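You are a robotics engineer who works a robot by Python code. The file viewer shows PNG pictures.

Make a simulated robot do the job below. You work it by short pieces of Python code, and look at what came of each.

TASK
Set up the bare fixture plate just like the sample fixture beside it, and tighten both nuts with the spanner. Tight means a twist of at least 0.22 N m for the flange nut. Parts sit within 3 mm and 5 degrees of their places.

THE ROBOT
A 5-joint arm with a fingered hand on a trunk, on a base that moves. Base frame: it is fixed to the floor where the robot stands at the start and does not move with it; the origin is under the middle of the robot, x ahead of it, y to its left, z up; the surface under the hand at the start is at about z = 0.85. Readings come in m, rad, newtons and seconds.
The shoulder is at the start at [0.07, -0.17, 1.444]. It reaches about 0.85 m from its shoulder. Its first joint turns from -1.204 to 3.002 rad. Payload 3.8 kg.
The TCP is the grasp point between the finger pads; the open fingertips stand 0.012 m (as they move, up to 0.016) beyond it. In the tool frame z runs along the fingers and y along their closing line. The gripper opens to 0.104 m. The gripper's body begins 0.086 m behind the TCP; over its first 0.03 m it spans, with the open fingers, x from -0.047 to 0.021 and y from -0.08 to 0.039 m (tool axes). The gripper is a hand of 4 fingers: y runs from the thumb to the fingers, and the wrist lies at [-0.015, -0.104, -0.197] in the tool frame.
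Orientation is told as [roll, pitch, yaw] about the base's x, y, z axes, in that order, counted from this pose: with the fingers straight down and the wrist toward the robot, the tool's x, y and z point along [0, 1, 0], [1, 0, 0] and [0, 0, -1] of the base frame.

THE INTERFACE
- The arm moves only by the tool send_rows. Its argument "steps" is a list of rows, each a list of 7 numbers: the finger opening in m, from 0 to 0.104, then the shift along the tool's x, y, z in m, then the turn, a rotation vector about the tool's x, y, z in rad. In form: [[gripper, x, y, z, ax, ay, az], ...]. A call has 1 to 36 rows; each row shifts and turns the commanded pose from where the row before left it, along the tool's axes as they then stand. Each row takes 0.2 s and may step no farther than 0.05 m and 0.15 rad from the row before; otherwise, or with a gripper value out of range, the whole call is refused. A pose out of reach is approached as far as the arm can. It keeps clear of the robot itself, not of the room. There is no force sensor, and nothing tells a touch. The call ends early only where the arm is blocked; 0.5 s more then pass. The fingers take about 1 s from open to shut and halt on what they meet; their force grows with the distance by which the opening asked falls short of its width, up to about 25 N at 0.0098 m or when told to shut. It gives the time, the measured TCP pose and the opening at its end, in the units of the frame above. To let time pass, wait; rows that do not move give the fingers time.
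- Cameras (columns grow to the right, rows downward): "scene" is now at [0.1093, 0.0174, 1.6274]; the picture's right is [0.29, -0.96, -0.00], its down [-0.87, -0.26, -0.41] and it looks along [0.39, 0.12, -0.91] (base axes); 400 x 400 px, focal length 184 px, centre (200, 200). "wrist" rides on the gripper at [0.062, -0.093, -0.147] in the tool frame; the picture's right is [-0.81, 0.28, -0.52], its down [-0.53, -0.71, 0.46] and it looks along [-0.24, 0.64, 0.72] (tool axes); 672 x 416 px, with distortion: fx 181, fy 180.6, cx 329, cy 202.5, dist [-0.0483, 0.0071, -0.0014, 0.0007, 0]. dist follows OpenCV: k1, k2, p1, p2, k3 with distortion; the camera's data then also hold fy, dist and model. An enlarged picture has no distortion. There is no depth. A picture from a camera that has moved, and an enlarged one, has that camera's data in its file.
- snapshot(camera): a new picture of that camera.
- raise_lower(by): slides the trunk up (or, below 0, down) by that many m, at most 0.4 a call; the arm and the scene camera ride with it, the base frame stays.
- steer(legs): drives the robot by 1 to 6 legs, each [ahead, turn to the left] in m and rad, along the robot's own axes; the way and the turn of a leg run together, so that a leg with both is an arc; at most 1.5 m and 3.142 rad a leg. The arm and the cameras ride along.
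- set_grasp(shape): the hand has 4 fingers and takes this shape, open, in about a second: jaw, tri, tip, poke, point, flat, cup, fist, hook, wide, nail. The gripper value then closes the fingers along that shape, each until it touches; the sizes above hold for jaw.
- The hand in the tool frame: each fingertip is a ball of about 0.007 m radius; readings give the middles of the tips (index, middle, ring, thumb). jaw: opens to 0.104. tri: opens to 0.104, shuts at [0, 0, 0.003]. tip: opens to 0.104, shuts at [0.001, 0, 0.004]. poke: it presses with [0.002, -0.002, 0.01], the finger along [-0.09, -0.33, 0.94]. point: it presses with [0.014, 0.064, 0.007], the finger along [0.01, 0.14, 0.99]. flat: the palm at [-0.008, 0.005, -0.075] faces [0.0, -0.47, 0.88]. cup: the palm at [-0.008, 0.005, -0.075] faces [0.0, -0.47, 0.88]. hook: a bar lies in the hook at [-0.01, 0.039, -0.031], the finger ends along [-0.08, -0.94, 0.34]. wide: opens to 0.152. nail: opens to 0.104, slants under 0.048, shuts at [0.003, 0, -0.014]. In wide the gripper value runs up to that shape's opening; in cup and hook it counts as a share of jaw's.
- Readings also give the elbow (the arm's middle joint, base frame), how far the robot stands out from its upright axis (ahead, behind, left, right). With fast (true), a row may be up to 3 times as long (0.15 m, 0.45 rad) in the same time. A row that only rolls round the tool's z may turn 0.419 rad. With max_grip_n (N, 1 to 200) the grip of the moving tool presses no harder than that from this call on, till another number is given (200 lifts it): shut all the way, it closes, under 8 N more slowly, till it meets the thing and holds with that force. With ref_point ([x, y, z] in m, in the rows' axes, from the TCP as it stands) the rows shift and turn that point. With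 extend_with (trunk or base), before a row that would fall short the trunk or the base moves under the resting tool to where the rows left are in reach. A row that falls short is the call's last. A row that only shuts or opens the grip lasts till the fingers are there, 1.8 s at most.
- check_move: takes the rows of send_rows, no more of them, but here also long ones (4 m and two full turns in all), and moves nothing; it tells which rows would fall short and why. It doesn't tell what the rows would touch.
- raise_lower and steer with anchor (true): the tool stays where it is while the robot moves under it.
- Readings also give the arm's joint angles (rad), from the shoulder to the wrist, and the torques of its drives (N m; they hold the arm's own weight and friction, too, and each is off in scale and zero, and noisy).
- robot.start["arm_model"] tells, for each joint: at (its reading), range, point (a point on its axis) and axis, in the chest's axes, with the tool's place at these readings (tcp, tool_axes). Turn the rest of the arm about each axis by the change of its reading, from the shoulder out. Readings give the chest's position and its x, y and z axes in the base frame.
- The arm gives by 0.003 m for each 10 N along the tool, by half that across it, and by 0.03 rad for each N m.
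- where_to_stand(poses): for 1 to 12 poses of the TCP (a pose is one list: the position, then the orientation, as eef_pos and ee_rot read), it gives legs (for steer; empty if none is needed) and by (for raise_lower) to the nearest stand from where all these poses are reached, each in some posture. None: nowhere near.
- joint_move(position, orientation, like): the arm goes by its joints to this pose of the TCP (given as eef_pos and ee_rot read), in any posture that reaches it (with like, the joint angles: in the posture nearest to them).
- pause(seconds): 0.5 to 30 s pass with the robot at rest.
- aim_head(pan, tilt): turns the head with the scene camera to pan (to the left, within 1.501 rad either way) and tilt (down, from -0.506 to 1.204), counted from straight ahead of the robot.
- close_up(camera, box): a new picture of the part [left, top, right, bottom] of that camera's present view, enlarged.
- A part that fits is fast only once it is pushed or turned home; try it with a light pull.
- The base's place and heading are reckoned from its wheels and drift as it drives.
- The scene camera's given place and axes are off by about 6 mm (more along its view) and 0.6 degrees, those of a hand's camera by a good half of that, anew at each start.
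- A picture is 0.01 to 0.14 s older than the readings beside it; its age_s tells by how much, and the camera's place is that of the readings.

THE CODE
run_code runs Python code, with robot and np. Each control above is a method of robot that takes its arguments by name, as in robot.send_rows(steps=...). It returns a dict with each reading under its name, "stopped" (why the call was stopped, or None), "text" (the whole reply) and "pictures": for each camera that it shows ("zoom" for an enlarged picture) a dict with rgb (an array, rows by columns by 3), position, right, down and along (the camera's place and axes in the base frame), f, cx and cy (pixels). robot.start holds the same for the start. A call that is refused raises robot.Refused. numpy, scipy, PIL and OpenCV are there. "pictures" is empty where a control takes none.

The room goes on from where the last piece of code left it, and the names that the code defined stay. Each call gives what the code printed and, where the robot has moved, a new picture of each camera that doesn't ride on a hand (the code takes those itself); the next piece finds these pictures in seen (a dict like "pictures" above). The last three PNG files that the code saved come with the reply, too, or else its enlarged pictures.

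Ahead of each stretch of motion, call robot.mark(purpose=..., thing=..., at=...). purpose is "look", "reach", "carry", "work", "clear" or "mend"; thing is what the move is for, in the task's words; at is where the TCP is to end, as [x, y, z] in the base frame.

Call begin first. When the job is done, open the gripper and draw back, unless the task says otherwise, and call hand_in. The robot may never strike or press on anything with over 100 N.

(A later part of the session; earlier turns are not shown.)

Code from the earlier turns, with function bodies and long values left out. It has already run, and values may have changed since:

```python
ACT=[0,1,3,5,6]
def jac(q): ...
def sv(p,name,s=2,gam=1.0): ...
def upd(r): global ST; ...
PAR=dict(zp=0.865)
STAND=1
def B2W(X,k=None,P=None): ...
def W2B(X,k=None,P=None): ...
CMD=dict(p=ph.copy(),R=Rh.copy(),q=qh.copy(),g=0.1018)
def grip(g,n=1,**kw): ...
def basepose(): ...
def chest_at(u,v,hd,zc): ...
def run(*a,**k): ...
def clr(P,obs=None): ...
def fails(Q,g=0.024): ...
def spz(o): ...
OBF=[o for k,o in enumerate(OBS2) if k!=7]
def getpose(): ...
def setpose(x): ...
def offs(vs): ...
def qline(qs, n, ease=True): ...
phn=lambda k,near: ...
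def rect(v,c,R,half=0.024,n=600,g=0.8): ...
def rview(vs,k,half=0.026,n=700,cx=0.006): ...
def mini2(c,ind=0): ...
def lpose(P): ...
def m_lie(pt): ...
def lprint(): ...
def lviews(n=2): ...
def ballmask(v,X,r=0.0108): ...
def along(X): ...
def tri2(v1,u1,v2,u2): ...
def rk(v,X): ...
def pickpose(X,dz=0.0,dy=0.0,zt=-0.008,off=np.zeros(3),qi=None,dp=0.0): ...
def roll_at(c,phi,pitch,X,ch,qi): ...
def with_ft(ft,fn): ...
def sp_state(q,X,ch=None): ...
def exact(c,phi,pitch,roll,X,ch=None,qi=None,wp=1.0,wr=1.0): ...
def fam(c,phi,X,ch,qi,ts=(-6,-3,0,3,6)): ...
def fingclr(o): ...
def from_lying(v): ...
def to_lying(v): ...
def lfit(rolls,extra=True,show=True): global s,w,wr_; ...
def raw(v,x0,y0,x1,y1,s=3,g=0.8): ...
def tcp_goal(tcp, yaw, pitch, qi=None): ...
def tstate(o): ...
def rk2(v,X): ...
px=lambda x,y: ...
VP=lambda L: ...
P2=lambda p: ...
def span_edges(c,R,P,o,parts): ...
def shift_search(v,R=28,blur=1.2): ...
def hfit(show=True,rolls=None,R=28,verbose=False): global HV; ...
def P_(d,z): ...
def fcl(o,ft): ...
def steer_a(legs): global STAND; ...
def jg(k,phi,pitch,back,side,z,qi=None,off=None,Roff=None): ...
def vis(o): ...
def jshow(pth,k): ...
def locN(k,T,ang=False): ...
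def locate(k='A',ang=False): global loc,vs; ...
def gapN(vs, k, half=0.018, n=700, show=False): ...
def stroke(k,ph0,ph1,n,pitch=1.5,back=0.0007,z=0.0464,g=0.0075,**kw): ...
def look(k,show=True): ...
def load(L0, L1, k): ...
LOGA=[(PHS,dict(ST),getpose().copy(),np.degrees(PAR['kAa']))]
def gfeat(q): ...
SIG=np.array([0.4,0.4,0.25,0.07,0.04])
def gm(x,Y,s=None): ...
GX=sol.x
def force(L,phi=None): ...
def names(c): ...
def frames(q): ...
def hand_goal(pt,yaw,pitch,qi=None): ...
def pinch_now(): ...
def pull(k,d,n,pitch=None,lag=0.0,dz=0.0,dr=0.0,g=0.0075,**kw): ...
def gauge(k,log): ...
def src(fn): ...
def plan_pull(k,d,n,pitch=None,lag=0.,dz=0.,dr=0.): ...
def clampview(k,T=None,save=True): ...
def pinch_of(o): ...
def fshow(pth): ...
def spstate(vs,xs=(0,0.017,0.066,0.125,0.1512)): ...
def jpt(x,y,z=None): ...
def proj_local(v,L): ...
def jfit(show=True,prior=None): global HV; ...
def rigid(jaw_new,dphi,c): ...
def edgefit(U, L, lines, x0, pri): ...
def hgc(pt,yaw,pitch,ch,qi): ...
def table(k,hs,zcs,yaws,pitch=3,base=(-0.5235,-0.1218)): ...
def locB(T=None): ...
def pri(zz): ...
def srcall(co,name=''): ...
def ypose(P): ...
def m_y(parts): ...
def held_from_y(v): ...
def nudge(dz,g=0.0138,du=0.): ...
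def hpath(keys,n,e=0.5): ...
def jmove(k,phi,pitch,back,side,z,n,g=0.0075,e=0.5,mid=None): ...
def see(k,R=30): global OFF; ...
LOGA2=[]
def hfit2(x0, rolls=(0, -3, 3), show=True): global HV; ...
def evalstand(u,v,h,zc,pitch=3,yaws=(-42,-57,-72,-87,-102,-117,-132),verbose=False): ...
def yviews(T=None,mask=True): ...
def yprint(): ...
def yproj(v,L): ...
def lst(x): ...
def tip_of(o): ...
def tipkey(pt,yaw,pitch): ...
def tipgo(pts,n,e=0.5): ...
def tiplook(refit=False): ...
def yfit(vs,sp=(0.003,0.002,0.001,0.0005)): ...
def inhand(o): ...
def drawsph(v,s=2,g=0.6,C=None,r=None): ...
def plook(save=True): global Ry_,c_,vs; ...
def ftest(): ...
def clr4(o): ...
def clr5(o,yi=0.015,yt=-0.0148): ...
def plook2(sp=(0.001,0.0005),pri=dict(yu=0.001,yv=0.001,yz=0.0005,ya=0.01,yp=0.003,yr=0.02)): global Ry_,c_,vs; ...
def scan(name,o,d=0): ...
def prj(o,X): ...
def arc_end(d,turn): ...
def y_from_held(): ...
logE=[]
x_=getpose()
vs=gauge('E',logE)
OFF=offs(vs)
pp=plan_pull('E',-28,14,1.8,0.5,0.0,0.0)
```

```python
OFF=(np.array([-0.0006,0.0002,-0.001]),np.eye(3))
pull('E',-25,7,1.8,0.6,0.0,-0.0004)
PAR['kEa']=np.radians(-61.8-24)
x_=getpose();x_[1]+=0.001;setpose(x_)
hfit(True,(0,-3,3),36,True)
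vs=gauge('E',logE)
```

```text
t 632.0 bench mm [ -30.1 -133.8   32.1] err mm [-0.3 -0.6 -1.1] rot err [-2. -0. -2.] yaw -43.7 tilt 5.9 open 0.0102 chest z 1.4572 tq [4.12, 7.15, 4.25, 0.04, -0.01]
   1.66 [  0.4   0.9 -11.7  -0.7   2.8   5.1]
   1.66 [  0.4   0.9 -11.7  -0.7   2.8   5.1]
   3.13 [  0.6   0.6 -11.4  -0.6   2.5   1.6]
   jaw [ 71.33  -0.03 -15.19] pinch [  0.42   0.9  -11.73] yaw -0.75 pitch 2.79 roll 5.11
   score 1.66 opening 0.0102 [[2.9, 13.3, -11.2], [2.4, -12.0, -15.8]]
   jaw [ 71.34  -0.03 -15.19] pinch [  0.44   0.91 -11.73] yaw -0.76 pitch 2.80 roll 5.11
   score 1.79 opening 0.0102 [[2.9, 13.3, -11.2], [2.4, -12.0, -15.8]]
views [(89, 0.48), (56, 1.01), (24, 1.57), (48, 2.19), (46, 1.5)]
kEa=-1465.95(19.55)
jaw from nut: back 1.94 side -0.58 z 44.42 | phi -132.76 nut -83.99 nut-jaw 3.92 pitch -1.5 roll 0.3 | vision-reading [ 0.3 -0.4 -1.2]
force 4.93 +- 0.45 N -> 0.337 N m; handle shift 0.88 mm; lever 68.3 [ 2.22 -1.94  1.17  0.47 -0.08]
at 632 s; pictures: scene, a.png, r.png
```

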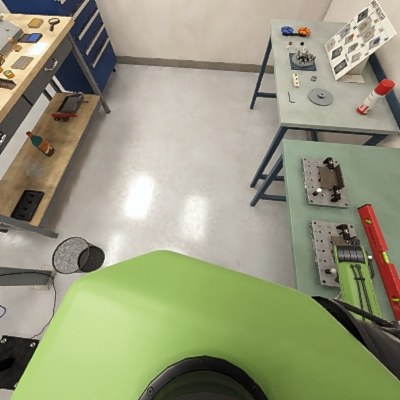

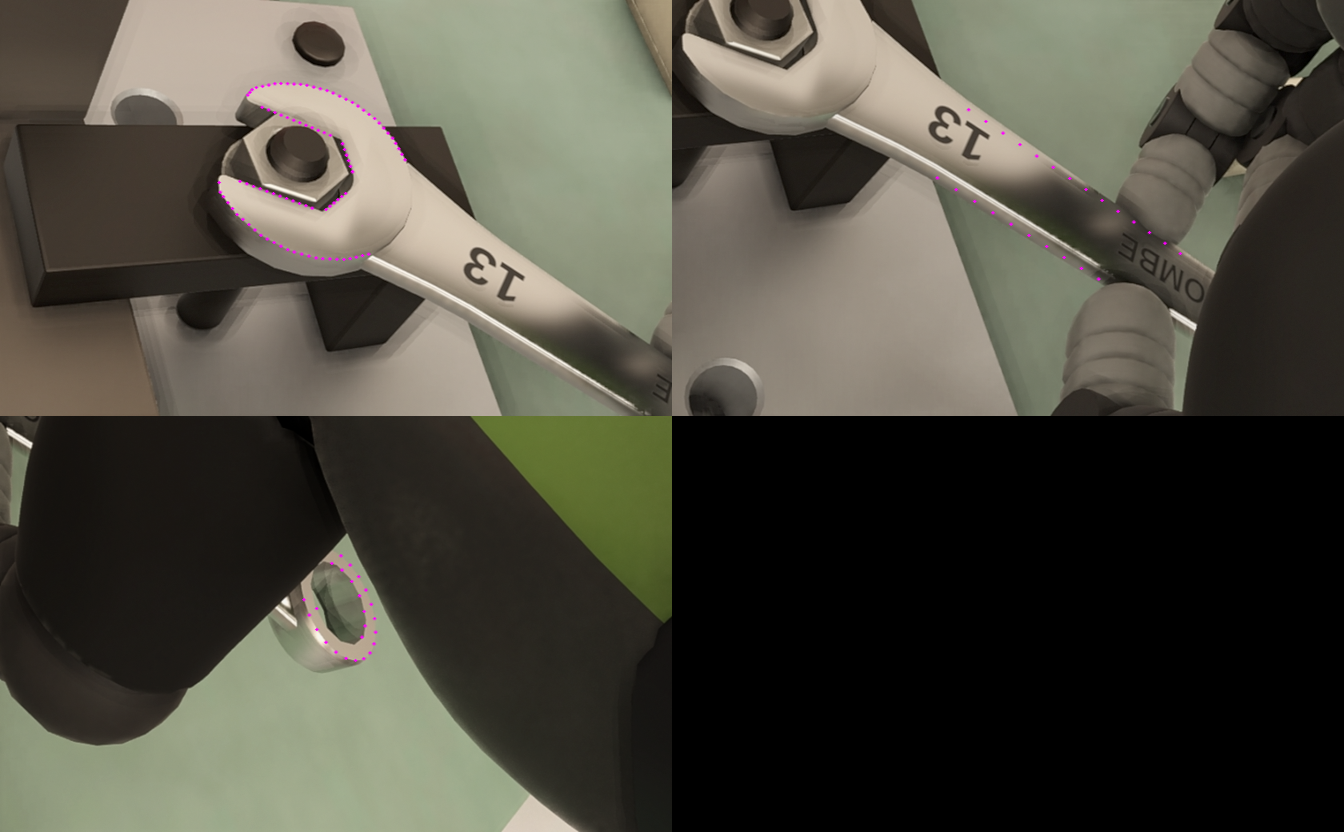

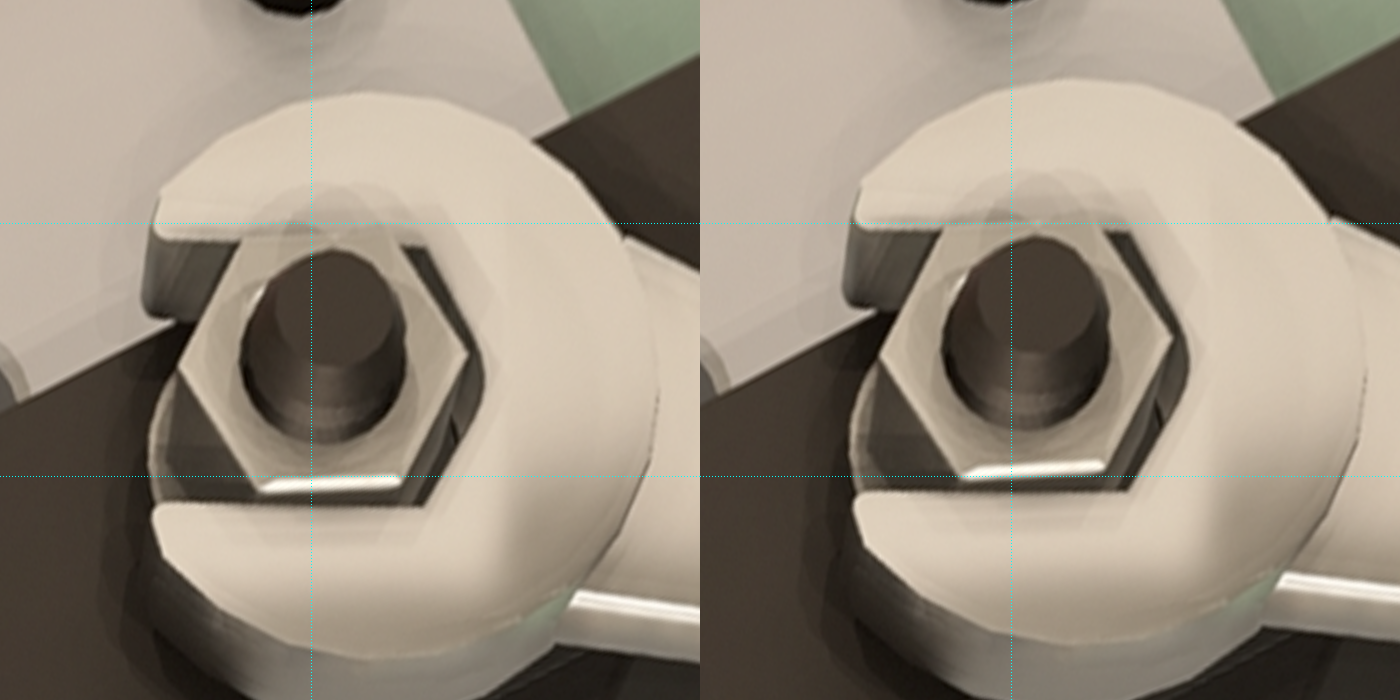

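```python
st_now=STAND
def fdet(st_,ph_,stand_sa):
    q=np.array(st_['joint angles'])[ACT]
    dt=np.array(st_['joint torques'])[ACT]-gm(GX,gfeat(q))
    p__,R__,J=jac(q)
    ca=np.array(st_['chest axes']); Rc=ca.T if True else ca
    return q,dt,p__,R__,J
for nm,lg in (('A',LOGA),('A2',LOGA2),('E',logE)):
    for ph_,st_,ps_,na_ in lg:
        q,dt,p__,R__,J=fdet(st_,ph_,0)
        r=R__@np.array([0.003,0.006,-0.0145]); Jp=J[:3]+np.cross(J[3:].T,r).T
        t=R__[:,1]
        col=-(Jp.T@t)*(1+GX[20:25])
        W_=1/SIG**2
        F=(col*W_)@dt/((col*W_)@col)
        A=-(Jp.T@R__)*(1+GX[20:25])[:,None]
        F3=np.linalg.lstsq(A/SIG[:,None],dt/SIG,rcond=None)[0]
        print(nm,'phi %.0f nut %.0f y %.2f'%(ph_,na_,ps_[1]*1e3),'F %.2f +- %.2f'%(F,1/np.sqrt((col*W_)@col)),'per joint',(dt/col)[:4].round(1),'col',col.round(2),'F3',F3.round(1))
print(GX[20:25])
```

```text
A phi -123 nut 15 y 0.69 F 1.09 +- 0.50 per joint [ 4.5 -1.6  0.5  2.6] col [ 0.22 -0.43  0.24  0.09 -0.01] F3 [-1.3 -0.2  0.4]
A phi -133 nut 5 y 1.01 F 2.39 +- 0.45 per joint [6.  0.1 2.2 3.1] col [ 0.31 -0.41  0.24  0.1  -0.01] F3 [-1.4  1.2  1.4]
A phi -143 nut -5 y 1.05 F 2.48 +- 0.39 per joint [4.4 1.6 1.8 2.4] col [ 0.38 -0.36  0.25  0.13 -0.01] F3 [-0.4  2.3  0.6]
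A phi -154 nut -17 y 1.27 F 2.56 +- 0.36 per joint [ 3.9 -0.   3.   2.5] col [ 0.45 -0.32  0.25  0.15 -0.01] F3 [-1.   2.2  1.2]
A phi -168 nut -31 y 1.53 F 3.41 +- 0.33 per joint [2.5 1.3 4.5 3.6] col [ 0.5  -0.26  0.25  0.17 -0.01] F3 [-0.6  3.1  0. ]
A phi -178 nut -40 y 1.22 F 3.35 +- 0.32 per joint [5.1 1.  3.2 3.1] col [ 0.52 -0.23  0.26  0.18 -0.01] F3 [-0.9  3.3  1.3]
A phi -175 nut -39 y -0.01 F 0.25 +- 0.32 per joint [ 1.  -4.5  0.9  0.2] col [ 0.51 -0.23  0.25  0.18 -0.01] F3 [-1.3 -0.   1. ]
A phi -170 nut -39 y -1.10 F -1.80 +- 0.33 per joint [-0.5 -5.  -2.  -1.9] col [ 0.49 -0.24  0.26  0.17 -0.01] F3 [-0.7 -1.9  0.8]
A phi -175 nut -39 y -0.85 F 0.07 +- 0.32 per joint [ 0.3 -0.9  0.8 -0.1] col [ 0.53 -0.22  0.26  0.18 -0.01] F3 [-0.1  0.2  0.6]
A2 phi -160 nut -53 y 1.29 F 3.33 +- 0.34 per joint [3.8 4.2 4.8 2.9] col [ 0.48 -0.29  0.26  0.16 -0.01] F3 [0.6 3.9 1.1]
A2 phi -177 nut -68 y 1.72 F 4.72 +- 0.32 per joint [5.9 4.3 5.4 4.4] col [ 0.52 -0.23  0.26  0.18 -0.01] F3 [-0.4  4.9  1.3]
A2 phi -176 nut -68 y -0.14 F -0.20 +- 0.32 per joint [ 1.5 -2.  -0.3 -0.6] col [ 0.52 -0.23  0.25  0.18 -0.01] F3 [-0.3 -0.   1.2]
E phi -42 nut 3 y -1.49 F -0.98 +- 0.59 per joint [-0.9 -1.1 -5.3 -1.1] col [-0.49 -0.4  -0.06 -0.03 -0.01] F3 [-0.1 -0.6  0.6]
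E phi -83 nut -31 y -1.04 F 1.12 +- 0.62 per joint [-0.7  1.6  1.7  1.2] col [-0.18 -0.4   0.2   0.06 -0.01] F3 [-0.2  1.1  0.4]
E phi -109 nut -62 y -0.32 F 4.08 +- 0.52 per joint [21.2  2.7  4.9  4.6] col [ 0.07 -0.4   0.25  0.08 -0.01] F3 [-0.8  3.4  1.6]
E phi -133 nut -84 y 0.91 F 4.73 +- 0.44 per joint [7.8 5.  4.7 4. ] col [ 0.28 -0.39  0.25  0.11 -0.01] F3 [0.3 5.2 1.1]
[ 0.0223 -0.0238 -0.0607  0.0635 -0.0035]
at 632 s; pictures: none, as the robot has not moved
```

```python
robot.mark(purpose='clear',thing='spanner off the second flange nut',at=B2W(np.array([-0.034,-0.152,0.033])).tolist())
pull('E',5.2,3,1.2,-1.0,0.0,0.0)
x_=getpose();x_[1]-=0.0018;x_[2]-=0.0003;setpose(x_)
hfit(True,(0,-3,3),30,True)
vs=gauge('E',logE)
```

```text
t 633.5 bench mm [ -25.1 -137.7   33.5] err mm [-0.1 -0.4  0.2] rot err [-4. -2. -1.] yaw -39.5 tilt 5.4 open 0.0101 chest z 1.4576 tq [1.31, 9.69, 3.31, -0.47, 0.07]
   1.79 [  0.3  -1.2 -11.8   0.4   1.    4. ]
   1.79 [  0.3  -1.2 -11.8   0.4   1.    4. ]
   1.82 [  0.3  -1.2 -11.8   0.4   1.    3.9]
   jaw [ 71.27  -0.76 -13.02] pinch [  0.28  -1.22 -11.78] yaw 0.37 pitch 1.00 roll 3.97
   score 1.79 opening 0.0101 [[2.8, 11.8, -13.0], [3.1, -13.4, -16.2]]
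   jaw [ 71.28  -0.74 -13.04] pinch [  0.29  -1.22 -11.82] yaw 0.38 pitch 0.99 roll 4.00
   score 1.69 opening 0.0101 [[2.8, 11.8, -13.0], [3.1, -13.4, -16.2]]
views [(90, 0.45), (50, 0.63), (22, 1.02), (38, 1.73), (50, 0.64)]
kEa=-1463.97(18.33)
jaw from nut: back 1.31 side -0.65 z 44.60 | phi -129.84 nut -83.88 nut-jaw 1.12 pitch -0.2 roll 1.4 | vision-reading [ 0.   0.4 -0.7]
force -0.33 +- 0.45 N -> -0.023 N m; handle shift -1.20 mm; lever 68.3 [-0.09  0.52  0.29 -0.07  0.  ]
at 634 s; pictures: scene, a.png, r.png
```

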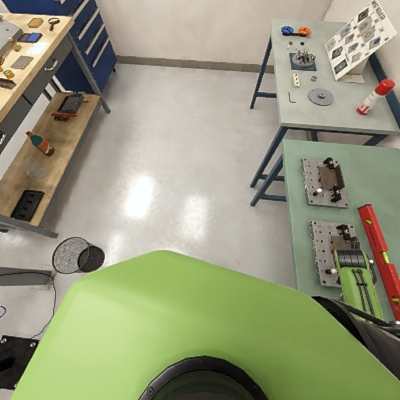

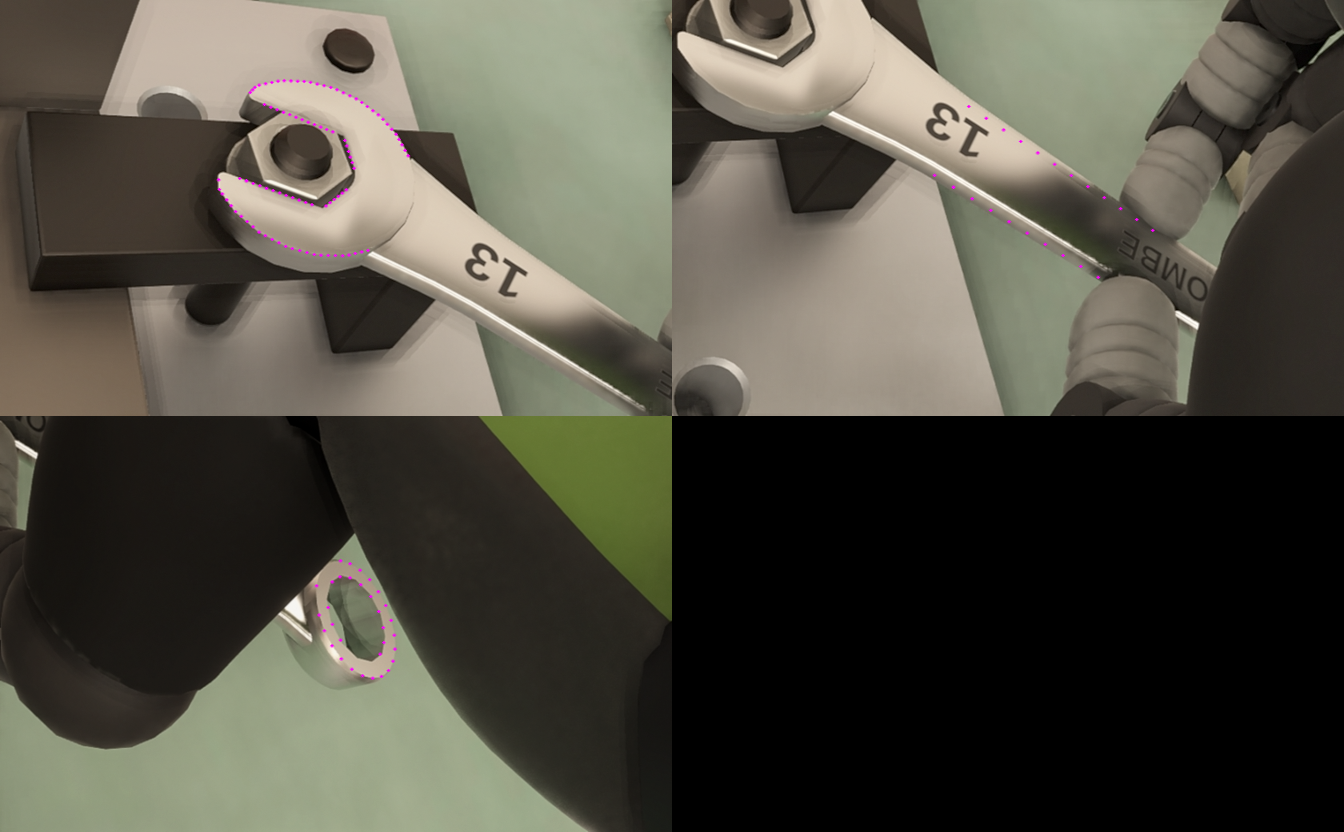

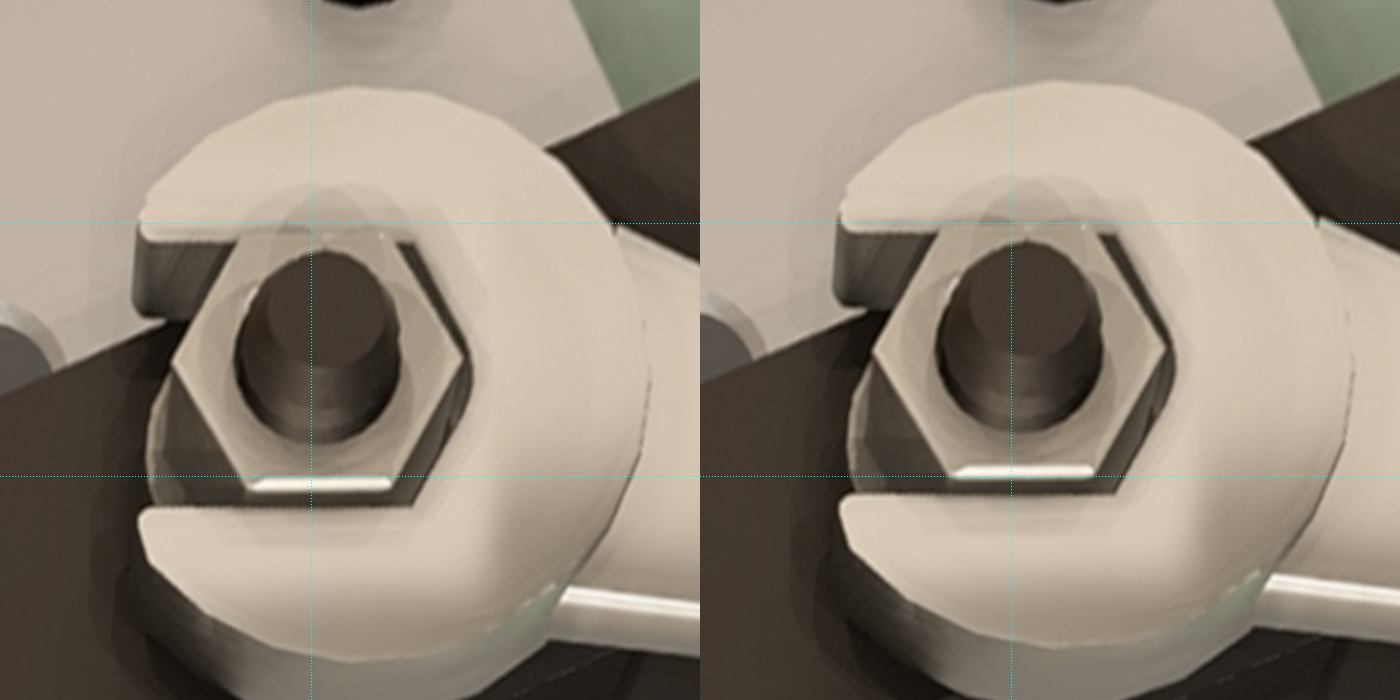

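```python
w=robot.snapshot(camera='wrist')['pictures']['wrist']
sv(w,'w.png',2,0.8)
o=robot.start['pictures']['scene']
def back(o,px,z):
    d=np.array(o['along'])+(px[0]-o['cx'])/o['f']*np.array(o['right'])+(px[1]-o['cy'])/o['f']*np.array(o['down'])
    zz=B2W(np.array([0,0,z]))[2]
    X=np.array(o['position'])+d*(zz-o['position'][2])/d[2]
    return W2B(X)
for nm,px,z in (('clamp rack L',(597,543),0.005),('clamp rack R',(677,540),0.005),('pin rack L',(592,500),0),('pin rack R',(705,494),0),('jaw',(682,464),-0.018),('ring',(761,457),-0.018),('plate corner',(544,609),0),('bench corner',(858,637),-0.02),('bench far',(748,330),-0.02)):
    print(nm,back(o,np.array(px)/2.5,z).round(3))
c0,h0=basepose();print(c0,h0,ST['trunk travel left (down, up)'])
for zc in (1.457,1.43,1.40,1.37):
    out=[]
    for pt,yaw,pitch in (((-0.026,-0.187,-0.003),-100,-5),((-0.040,-0.183,-0.003),-112,-5),((-0.05,-0.177,-0.003),-122,-5)):
        q,r,c=hgc(np.array(pt),yaw,pitch,chest_at(c0[0],c0[1],h0,zc),CMD['q'])
        out.append('%.1f %s'%(r,q.round(2)))
    print(zc,out)
```

```text
clamp rack L [ 0.008 -0.233  0.005]
clamp rack R [ 0.005 -0.372  0.005]
pin rack L [ 0.092 -0.237  0.   ]
pin rack R [ 0.09  -0.445  0.   ]
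jaw [ 0.164 -0.426 -0.018]
ring [ 0.169 -0.582 -0.018]
plate corner [-0.098 -0.13   0.   ]
bench corner [-0.172 -0.643 -0.02 ]
bench far [ 0.49  -0.649 -0.02 ]
[-0.5554 -0.2839  0.5901] 79.41069170851083 [-0.91, 0.03]
1.457 ['-3.7 [-0.64  0.73  1.59 -0.99  2.02]', '-3.2 [-0.58  0.67  1.62 -1.18  2.13]', '-2.5 [-0.51  0.61  1.62 -1.33  2.22]']
1.43 ['-1.9 [-0.71  0.79  1.7  -1.07  2.09]', '-1.0 [-0.63  0.71  1.73 -1.28  2.18]', '-0.2 [-0.54  0.65  1.72 -1.43  2.25]']
1.4 ['0.4 [-0.78  0.87  1.82 -1.17  2.18]', '1.7 [-0.67  0.77  1.84 -1.38  2.23]', '2.6 [-0.57  0.7   1.83 -1.55  2.28]']
1.37 ['3.1 [-0.84  0.96  1.93 -1.26  2.28]', '4.7 [-0.71  0.83  1.94 -1.49  2.28]', '5.6 [-0.6   0.74  1.92 -1.66  2.3 ]']
at 634 s; pictures: w.png
```

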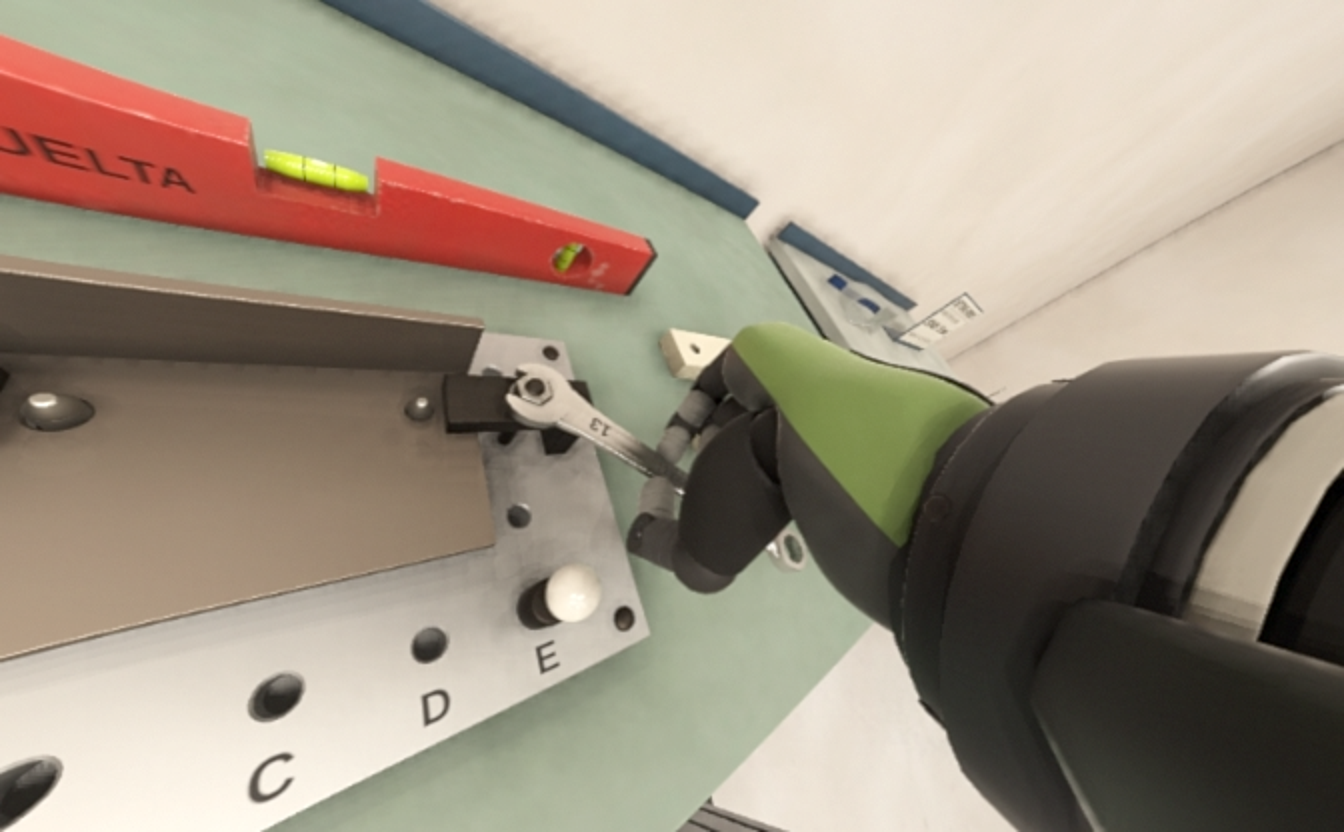

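```python
res=[]
for d in (0,-0.08,-0.16,-0.24):
    for turn in (0,-10,-20,-30):
        u_,v_,h=arc_end(d,turn)
        for zc in (1.38,1.34,1.30):
            for yaw in (-86,-100):
                q,r,c=hgc(np.array([0.165,-0.492,-0.008]),yaw,1,chest_at(u_,v_,h,zc),np.array([-0.9,1.2,0.9,0.2,1.8]))
                ok=c<1e-3 and q[0]>=-1.03 and q[1]<=1.35 and q[2]>0.3
                if ok and abs(r-3)<9: print(d,turn,zc,yaw,'roll %.1f'%r,q.round(2))
```

```text
0 0 1.38 -86 roll -1.8 [-0.9   0.95  0.54  0.27  2.05]
0 0 1.38 -100 roll 1.6 [-1.02  0.98  0.77 -0.05  2.34]
0 -10 1.38 -86 roll 1.4 [-0.86  1.06  0.8   0.05  1.97]
0 -10 1.38 -100 roll 5.5 [-0.91  1.07  0.96 -0.25  2.19]
0 -20 1.38 -86 roll 7.3 [-0.67  1.06  0.96 -0.11  1.73]
0 -20 1.38 -100 roll 9.8 [-0.66  1.05  1.07 -0.41  1.89]
0 -20 1.34 -86 roll 2.9 [-0.94  1.27  1.1  -0.13  2.05]
0 -20 1.34 -100 roll 9.1 [-0.93  1.25  1.23 -0.46  2.2 ]
-0.08 0 1.38 -86 roll 0.3 [-0.96  1.04  0.82 -0.    2.15]
-0.08 0 1.38 -100 roll 7.1 [-0.98  1.05  0.99 -0.35  2.36]
-0.08 -10 1.38 -86 roll 6.3 [-0.76  1.07  0.95 -0.17  1.92]
-0.08 -10 1.38 -100 roll 10.9 [-0.73  1.05  1.05 -0.48  2.06]
-0.08 -10 1.34 -100 roll 11.3 [-1.01  1.24  1.23 -0.55  2.37]
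-0.08 -20 1.34 -86 roll 11.5 [-0.65  1.16  1.17 -0.35  1.79]
-0.16 0 1.38 -86 roll 6.0 [-0.86  1.07  0.97 -0.25  2.11]
-0.16 -10 1.38 -86 roll 11.4 [-0.53  1.02  0.98 -0.34  1.73]
-0.16 -10 1.34 -86 roll 11.2 [-0.76  1.19  1.16 -0.42  2.  ]
-0.16 -30 1.38 -100 roll 10.1 [ 0.27  0.7   0.78 -0.61  0.99]
-0.24 0 1.38 -86 roll 11.6 [-0.62  1.03  0.99 -0.43  1.92]
-0.24 -20 1.38 -100 roll 9.4 [ 0.28  0.75  0.67 -0.63  1.11]
-0.24 -30 1.34 -100 roll 5.6 [ 0.6   0.64  0.56 -0.7   0.79]
at 634 s; pictures: none, as the robot has not moved
```

```python
OFF=offs(vs);print(OFF[0]*1e3)
pn=pinch_now(); a0=tstate([CMD['p'],CMD['R']])[1]; print(pn,a0)
a=np.radians(-129.84+14.8+0.8)
ax=np.array([np.cos(a),np.sin(a),0])
keys=[(pn+ax*0.010+[0,0,0.0002],a0[0],a0[1]),(pn+ax*0.021+[0,0,0.0004],a0[0],a0[1]),(np.array([-0.0478,-0.1755,0.0435]),a0[0],0.5),(np.array([-0.0492,-0.1768,0.024]),-129,-1.3),(np.array([-0.0490,-0.1763,0.0012]),-128.8,-3)]
p=hpath(keys,10,0.6)
def headclr(o):
    c,R=vis(o)
    th=np.linspace(0,2*np.pi,36)
    P=c+(np.c_[0.0025+0.0155*np.cos(th),0.0150*np.sin(th),-0.0027*np.ones(36)])@R.T
    return clr(P,[OBF[7]]).min()*1e3
for o in p:
    c,R=vis(o)
    print((c*1e3).round(1),'ring',((c+R[:,0]*0.1512)*1e3).round(0),tstate(o)[1].round(1),'head-clamp %.1f'%headclr(o),o[2].round(2))
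jshow(p[:3],'E')
print(fails([o[2] for o in p],0.0075))
```

```text
[-0.2738 -0.0258  0.1023]
[-0.0237 -0.1339  0.0474] [-129.4972    1.1884    5.0914]
[ 16.8 -85.6  44.7] ring [ -80. -202.   44.] [-129.5    1.2    5.4] head-clamp 1.6 [-0.29  0.63  1.6  -1.71  2.13]
[ 13.6 -92.8  44.9] ring [ -83. -209.   44.] [-129.5    1.2    5.7] head-clamp 1.8 [-0.32  0.63  1.62 -1.72  2.14]
[   9.5 -101.6   45. ] ring [ -87. -218.   45.] [-129.5    1.2    6. ] head-clamp 1.9 [-0.35  0.63  1.65 -1.72  2.16]
[   2.1 -112.9   44.2] ring [ -95. -229.   43.] [-129.5    1.     6. ] head-clamp 1.5 [-0.39  0.63  1.68 -1.72  2.19]
[  -4.4 -121.7   42.2] ring [-101. -238.   40.] [-129.5    0.6    5.7] head-clamp 3.6 [-0.43  0.63  1.7  -1.7   2.21]
[  -6.2 -123.2   35.6] ring [-103. -240.   32.] [-129.3   -0.2    4.7] head-clamp 5.8 [-0.44  0.62  1.69 -1.66  2.23]
[  -7.  -123.3   24.1] ring [-103. -240.   17.] [-129.    -1.3    3. ] head-clamp 6.5 [-0.44  0.61  1.66 -1.59  2.24]
[  -7.1 -123.2   15.3] ring [-103. -240.    6.] [-128.9   -2.1    1.8] head-clamp 6.5 [-0.44  0.6   1.63 -1.54  2.24]
[  -7.2 -122.9    8.2] ring [-103. -240.   -2.] [-128.8   -2.7    0.8] head-clamp 6.3 [-0.44  0.6   1.6  -1.5   2.25]
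[  -7.1 -122.7    3.4] ring [-102. -239.   -8.] [-128.8   -3.     0.2] head-clamp 6.1 [-0.44  0.59  1.59 -1.47  2.25]
back 6.5 side -0.6 z 44.7 phi -129.8 pitch -0.2 roll 1.7 jawtilt 1.7 | ring bottom 37.6, 123 from ball | finger flange 93.7 other 15.6 [-0.29  0.63  1.6  -1.71  2.13]
back 14.3 side -0.4 z 44.9 phi -129.8 pitch -0.2 roll 2.0 jawtilt 2.0 | ring bottom 37.8, 131 from ball | finger flange 100.9 other 21.9 [-0.32  0.63  1.62 -1.72  2.14]
back 24.1 side -0.5 z 45.0 phi -129.8 pitch -0.2 roll 2.3 jawtilt 2.3 | ring bottom 37.9, 140 from ball | finger flange 110.2 other 30.4 [-0.35  0.63  1.65 -1.72  2.16]
([], '')
at 634 s; pictures: scene
```

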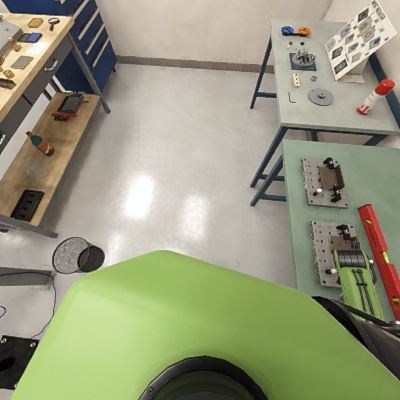

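```python
robot.mark(purpose='mend',thing='spanner: off the nut and onto the plate edge for a fresh pinch',at=B2W(np.array([-0.050,-0.178,-0.013])).tolist())
run(p,0.0075)
w=robot.snapshot(camera='wrist')['pictures']['wrist']
sv(w,'w.png',2,0.8)
hfit(True,(0,-3,3),36,True)
```

```text
t 635.9 bench mm [ -49.1 -176.1  -12.7] err mm [1.3 2.  0.7] rot err [ 2. -3. -4.] yaw -39.0 tilt 3.2 open 0.0102 chest z 1.4576 tq [-0.98, 8.68, 3.06, -0.3, 0.12]
   1.42 [  0.3  -1.2 -11.8  -0.8   2.3   3.3]
   1.42 [  0.3  -1.2 -11.8  -0.8   2.2   3.3]
   1.97 [  0.3  -1.1 -11.6  -0.7   2.1   3.8]
   jaw [ 71.19  -2.24 -14.57] pinch [  0.26  -1.24 -11.78] yaw -0.81 pitch 2.25 roll 3.27
   score 1.42 opening 0.0102 [[2.8, 11.8, -13.0], [3.1, -13.4, -16.2]]
at 636 s; pictures: scene, w.png, a.png
```

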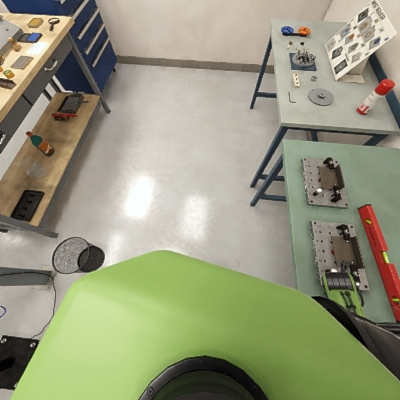

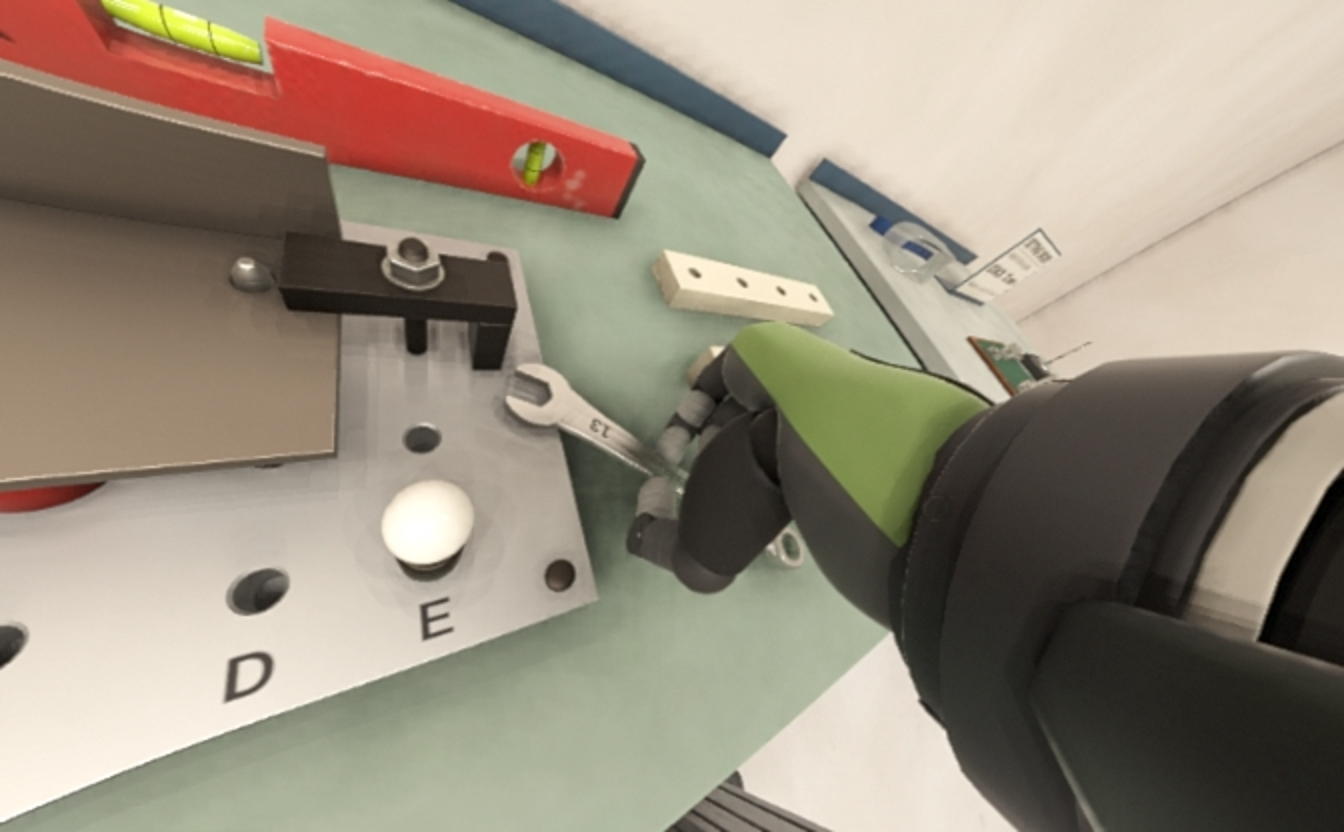

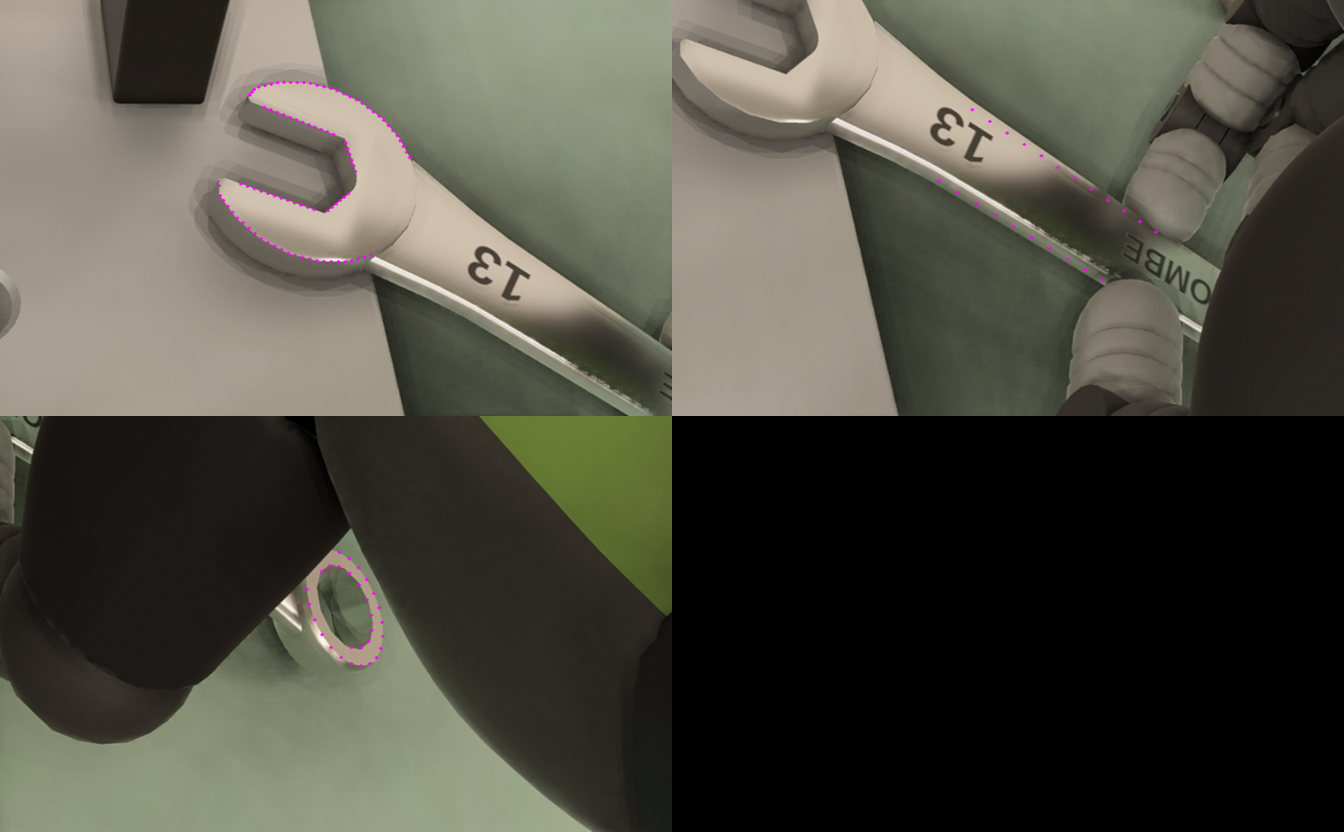

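```python
grip(0.018)
setpose([0.0003,-0.0012,-0.0098,-0.8,4.2,6])
hfit(True,(0,-3,3),36,True)
```

```text
t 637.2 bench mm [ -49.1 -176.2  -12.3] err mm [1.1 1.9 0.9] rot err [ 2. -2. -4.] yaw -39.0 tilt 3.2 open 0.0179 chest z 1.4576 tq [-0.77, 8.12, 2.86, -0.34, 0.06]
tips [[3.0, 16.0, -12.6], [-9.6, -3.5, -48.6], [-25.3, -6.9, -55.8], [3.3, -16.6, -15.6]]
   1.33 [-0.1 -1.3 -8.4 -2.4  3.9  5.3]
   1.33 [-0.1 -1.3 -8.4 -2.4  3.9  5.3]
   2.93 [-0.1 -0.7 -7.7 -1.8  3.4  7.7]
   jaw [ 70.7   -4.25 -13.18] pinch [-0.08 -1.33 -8.39] yaw -2.36 pitch 3.87 roll 5.28
   score 1.33 opening 0.0179 [[3.0, 16.0, -12.6], [3.3, -16.6, -15.6]]
at 637 s; pictures: scene, a.png
```

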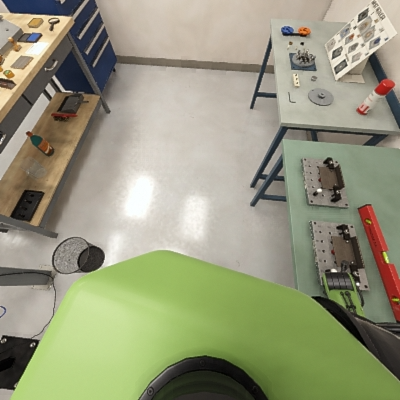

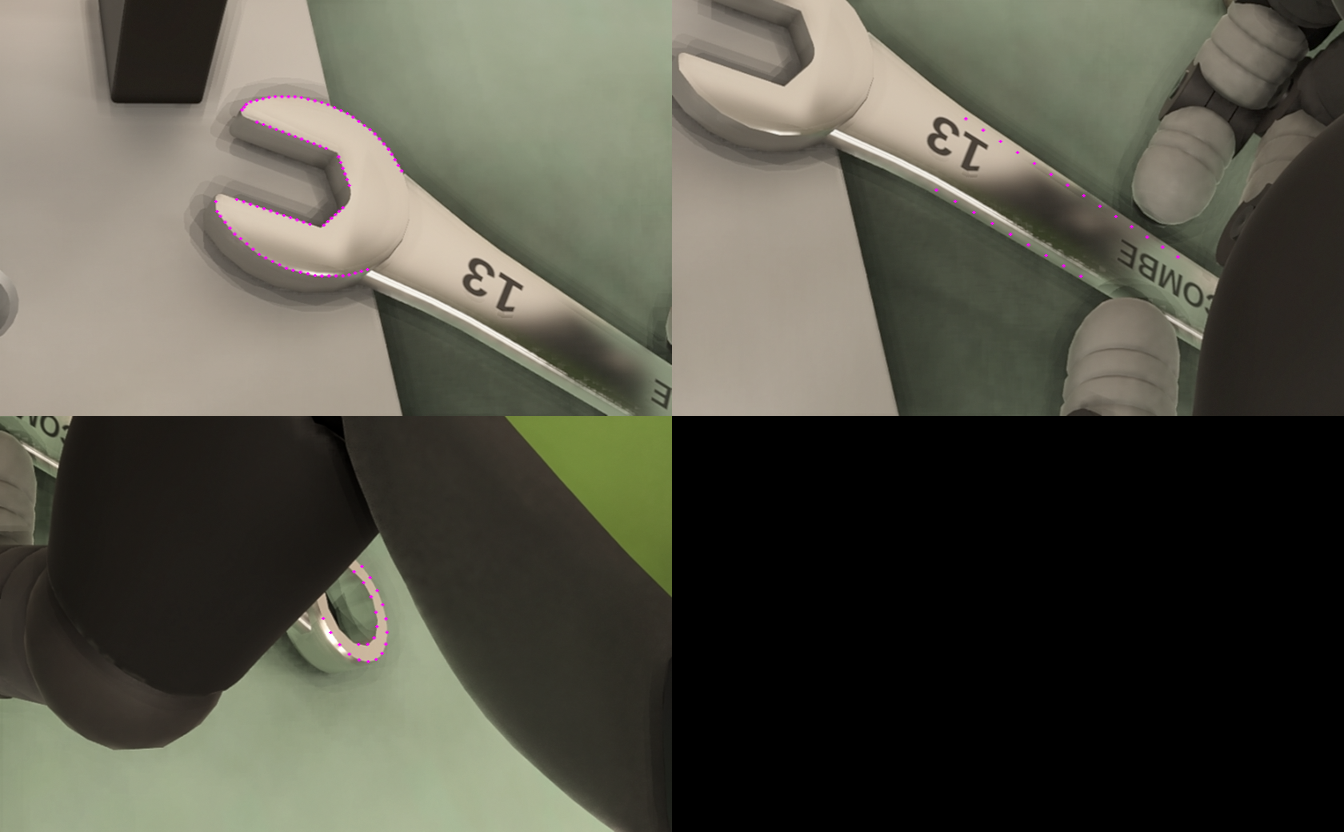

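```python
robot.mark(purpose='reach',thing='spanner',at=B2W(np.array([-0.050,-0.178,-0.017])).tolist())
p=hpath([(pinch_now()+np.array([0.0004,-0.0003,-0.0046]),-127.3,-3)],3)
run(p,0.018)
setpose([0.0008,-0.0018,-0.0133,-0.7,3.9,4.7])
hfit(True,(0,-2,2),30,True)
```

```text
t 638.5 bench mm [ -49.4 -179.4  -16.6] err mm [ 0.5 -1.   1.2] rot err [ 3.  1. -1.] yaw -37.4 tilt 3.2 open 0.0175 chest z 1.4576 tq [-0.23, 7.75, 2.58, -0.34, 0.03]
   1.42 [  1.1  -2.1 -13.6  -0.8   4.    4.5]
   1.43 [  1.1  -2.1 -13.6  -0.8   3.9   4.5]
   1.43 [  1.1  -2.1 -13.6  -0.8   3.9   4.4]
   jaw [ 71.92  -3.03 -18.46] pinch [  1.09  -2.08 -13.56] yaw -0.77 pitch 3.95 roll 4.45
   score 1.42 opening 0.0175 [[3.0, 16.0, -12.6], [2.0, -17.4, -14.7]]
at 638 s; pictures: scene, a.png
```

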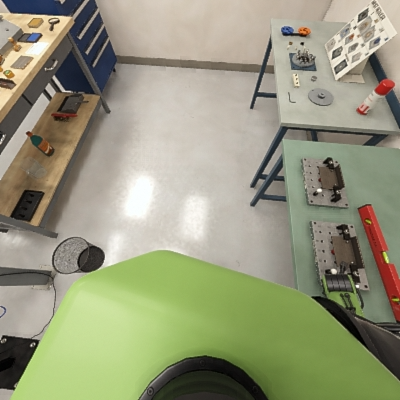

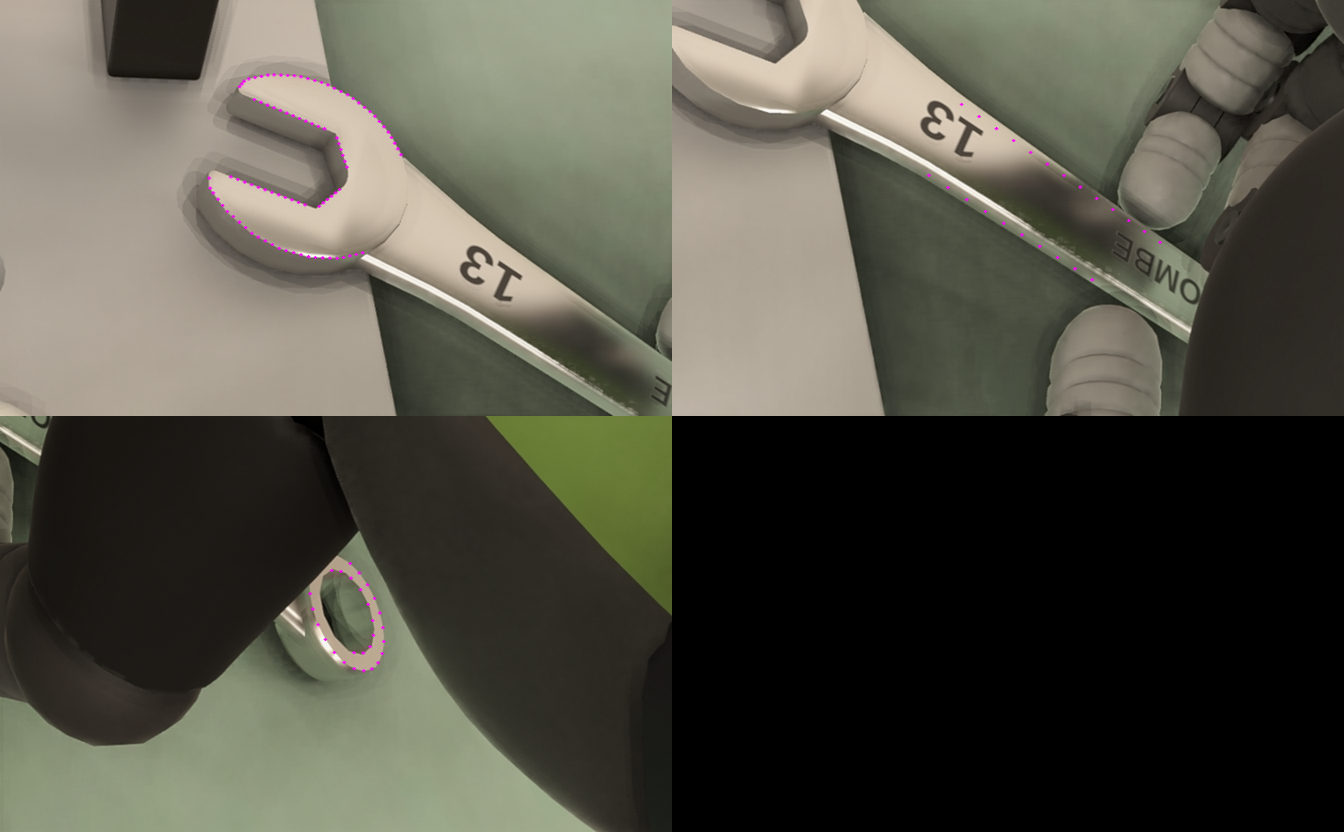

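```python
grip(0.0075,max_grip_n=3)
hfit(True,(0,-2),16,True)
ZT=0.075
keys=[(pinch_now()+[0,0,0.014],-127,-1),(np.array([-0.025,-0.225,0.045]),-118,2),(np.array([0.07,-0.36,0.066]),-98,3.5),(np.array([0.168,-0.4935,-0.004+ZT]),-88.5,4)]
pc=hpath(keys,20,0.6)
for o in pc:
    c,R=spz(o)
    print((pinch_of(o)*1e3).round(0),'jaw',(c*1e3).round(0),'ring',((c+R[:,0]*0.1512)*1e3).round(0),tstate(o)[1].round(1),o[2].round(2))
print(fails([o[2] for o in pc],0.0075))
```

```text
t 639.6 bench mm [ -49.5 -179.3  -16.6] err mm [ 0.5 -0.9  1.3] rot err [ 2. -2.  2.] yaw -37.2 tilt 3.2 open 0.0114 chest z 1.4576 tq [-0.91, 8.31, 3.13, -0.4, 0.07]
tips [[3.3, 12.4, -14.0], [-8.9, -4.1, -52.6], [-24.7, -6.6, -59.8], [3.3, -13.9, -16.6]]
   1.29 [  1.1  -1.9 -13.7  -1.1   4.    4.5]
   1.29 [  1.1  -1.9 -13.7  -1.1   4.    4.5]
   jaw [ 71.86  -3.35 -18.75] pinch [  1.05  -1.94 -13.74] yaw -1.14 pitch 4.04 roll 4.48
   score 1.29 opening 0.0114 [[3.3, 12.4, -14.0], [3.3, -13.9, -16.6]]
[ -49. -177.    7.] jaw [ -10. -120.   13.] ring [ -98. -242.   -1.] [-127.1   -1.4    1.1] [-0.44  0.6   1.6  -1.5   2.21]
[ -48. -178.   17.] jaw [ -10. -121.   22.] ring [ -96. -244.   11.] [-126.4   -0.3    2.4] [-0.45  0.61  1.64 -1.55  2.19]
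[ -43. -189.   28.] jaw [  -7. -130.   31.] ring [ -89. -257.   23.] [-124.4    0.7    4. ] [-0.49  0.64  1.68 -1.56  2.18]
[ -34. -207.   38.] jaw [  -2. -146.   40.] ring [ -77. -277.   34.] [-121.1    1.5    5.8] [-0.56  0.69  1.72 -1.54  2.18]
[ -24. -226.   45.] jaw [   4. -163.   47.] ring [ -62. -299.   42.] [-117.8    2.     7.3] [-0.64  0.75  1.74 -1.5   2.2 ]
[ -14. -244.   50.] jaw [  12. -180.   51.] ring [ -48. -319.   47.] [-114.8    2.4    8.2] [-0.72  0.8   1.75 -1.43  2.22]
[  -1. -264.   54.] jaw [  21. -198.   55.] ring [ -30. -340.   52.] [-111.5    2.7    8.8] [-0.81  0.86  1.75 -1.35  2.26]
[  14. -284.   58.] jaw [  32. -218.   58.] ring [ -11. -363.   56.] [-108.1    2.9    8.9] [-0.9   0.93  1.73 -1.25  2.31]
[  30. -306.   61.] jaw [  44. -238.   61.] ring [   9. -385.   59.] [-104.8    3.1    8.2] [-1.    1.    1.7  -1.12  2.38]
[  46. -328.   63.] jaw [  56. -259.   63.] ring [  30. -408.   62.] [-101.7    3.3    6.4] [-1.11  1.07  1.64 -0.97  2.45]
[  62. -349.   65.] jaw [  70. -281.   65.] ring [  49. -431.   64.] [-99.1   3.4   3.5] [-1.2   1.14  1.57 -0.8   2.52]
[  78. -371.   67.] jaw [  83. -302.   67.] ring [  67. -452.   65.] [-97.    3.6  -0.1] [-1.27  1.18  1.48 -0.62  2.56]
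[  93. -391.   68.] jaw [  96. -322.   68.] ring [  85. -473.   67.] [-95.1   3.7  -3.2] [-1.3   1.19  1.37 -0.45  2.56]
[ 107. -411.   69.] jaw [ 108. -342.   69.] ring [ 101. -493.   68.] [-93.4   3.8  -4.7] [-1.28  1.16  1.26 -0.31  2.5 ]
[ 120. -429.   70.] jaw [ 120. -360.   70.] ring [ 117. -511.   69.] [-92.    3.9  -5. ] [-1.24  1.13  1.15 -0.21  2.43]
[ 133. -446.   70.] jaw [ 131. -377.   70.] ring [ 131. -529.   69.] [-90.8   3.9  -4.6] [-1.19  1.09  1.04 -0.12  2.35]
[ 144. -462.   71.] jaw [ 141. -393.   70.] ring [ 144. -544.   70.] [-89.9   4.   -3.8] [-1.13  1.05  0.93 -0.05  2.28]
[ 154. -475.   71.] jaw [ 150. -406.   70.] ring [ 154. -557.   70.] [-89.2   4.   -2.8] [-1.07  1.02  0.83  0.02  2.21]
[ 162. -485.   71.] jaw [ 157. -417.   71.] ring [ 163. -568.   70.] [-88.8   4.   -1.7] [-1.01  0.99  0.73  0.08  2.15]
[ 168. -494.   71.] jaw [ 163. -425.   70.] ring [ 170. -576.   70.] [-88.5   4.   -0.6] [-0.96  0.97  0.64  0.13  2.1 ]
([10, 11, 12, 13, 14, 15, 16, 17, 19], '0.01 m and 0.017 rad')
at 640 s; pictures: scene, a.png
```

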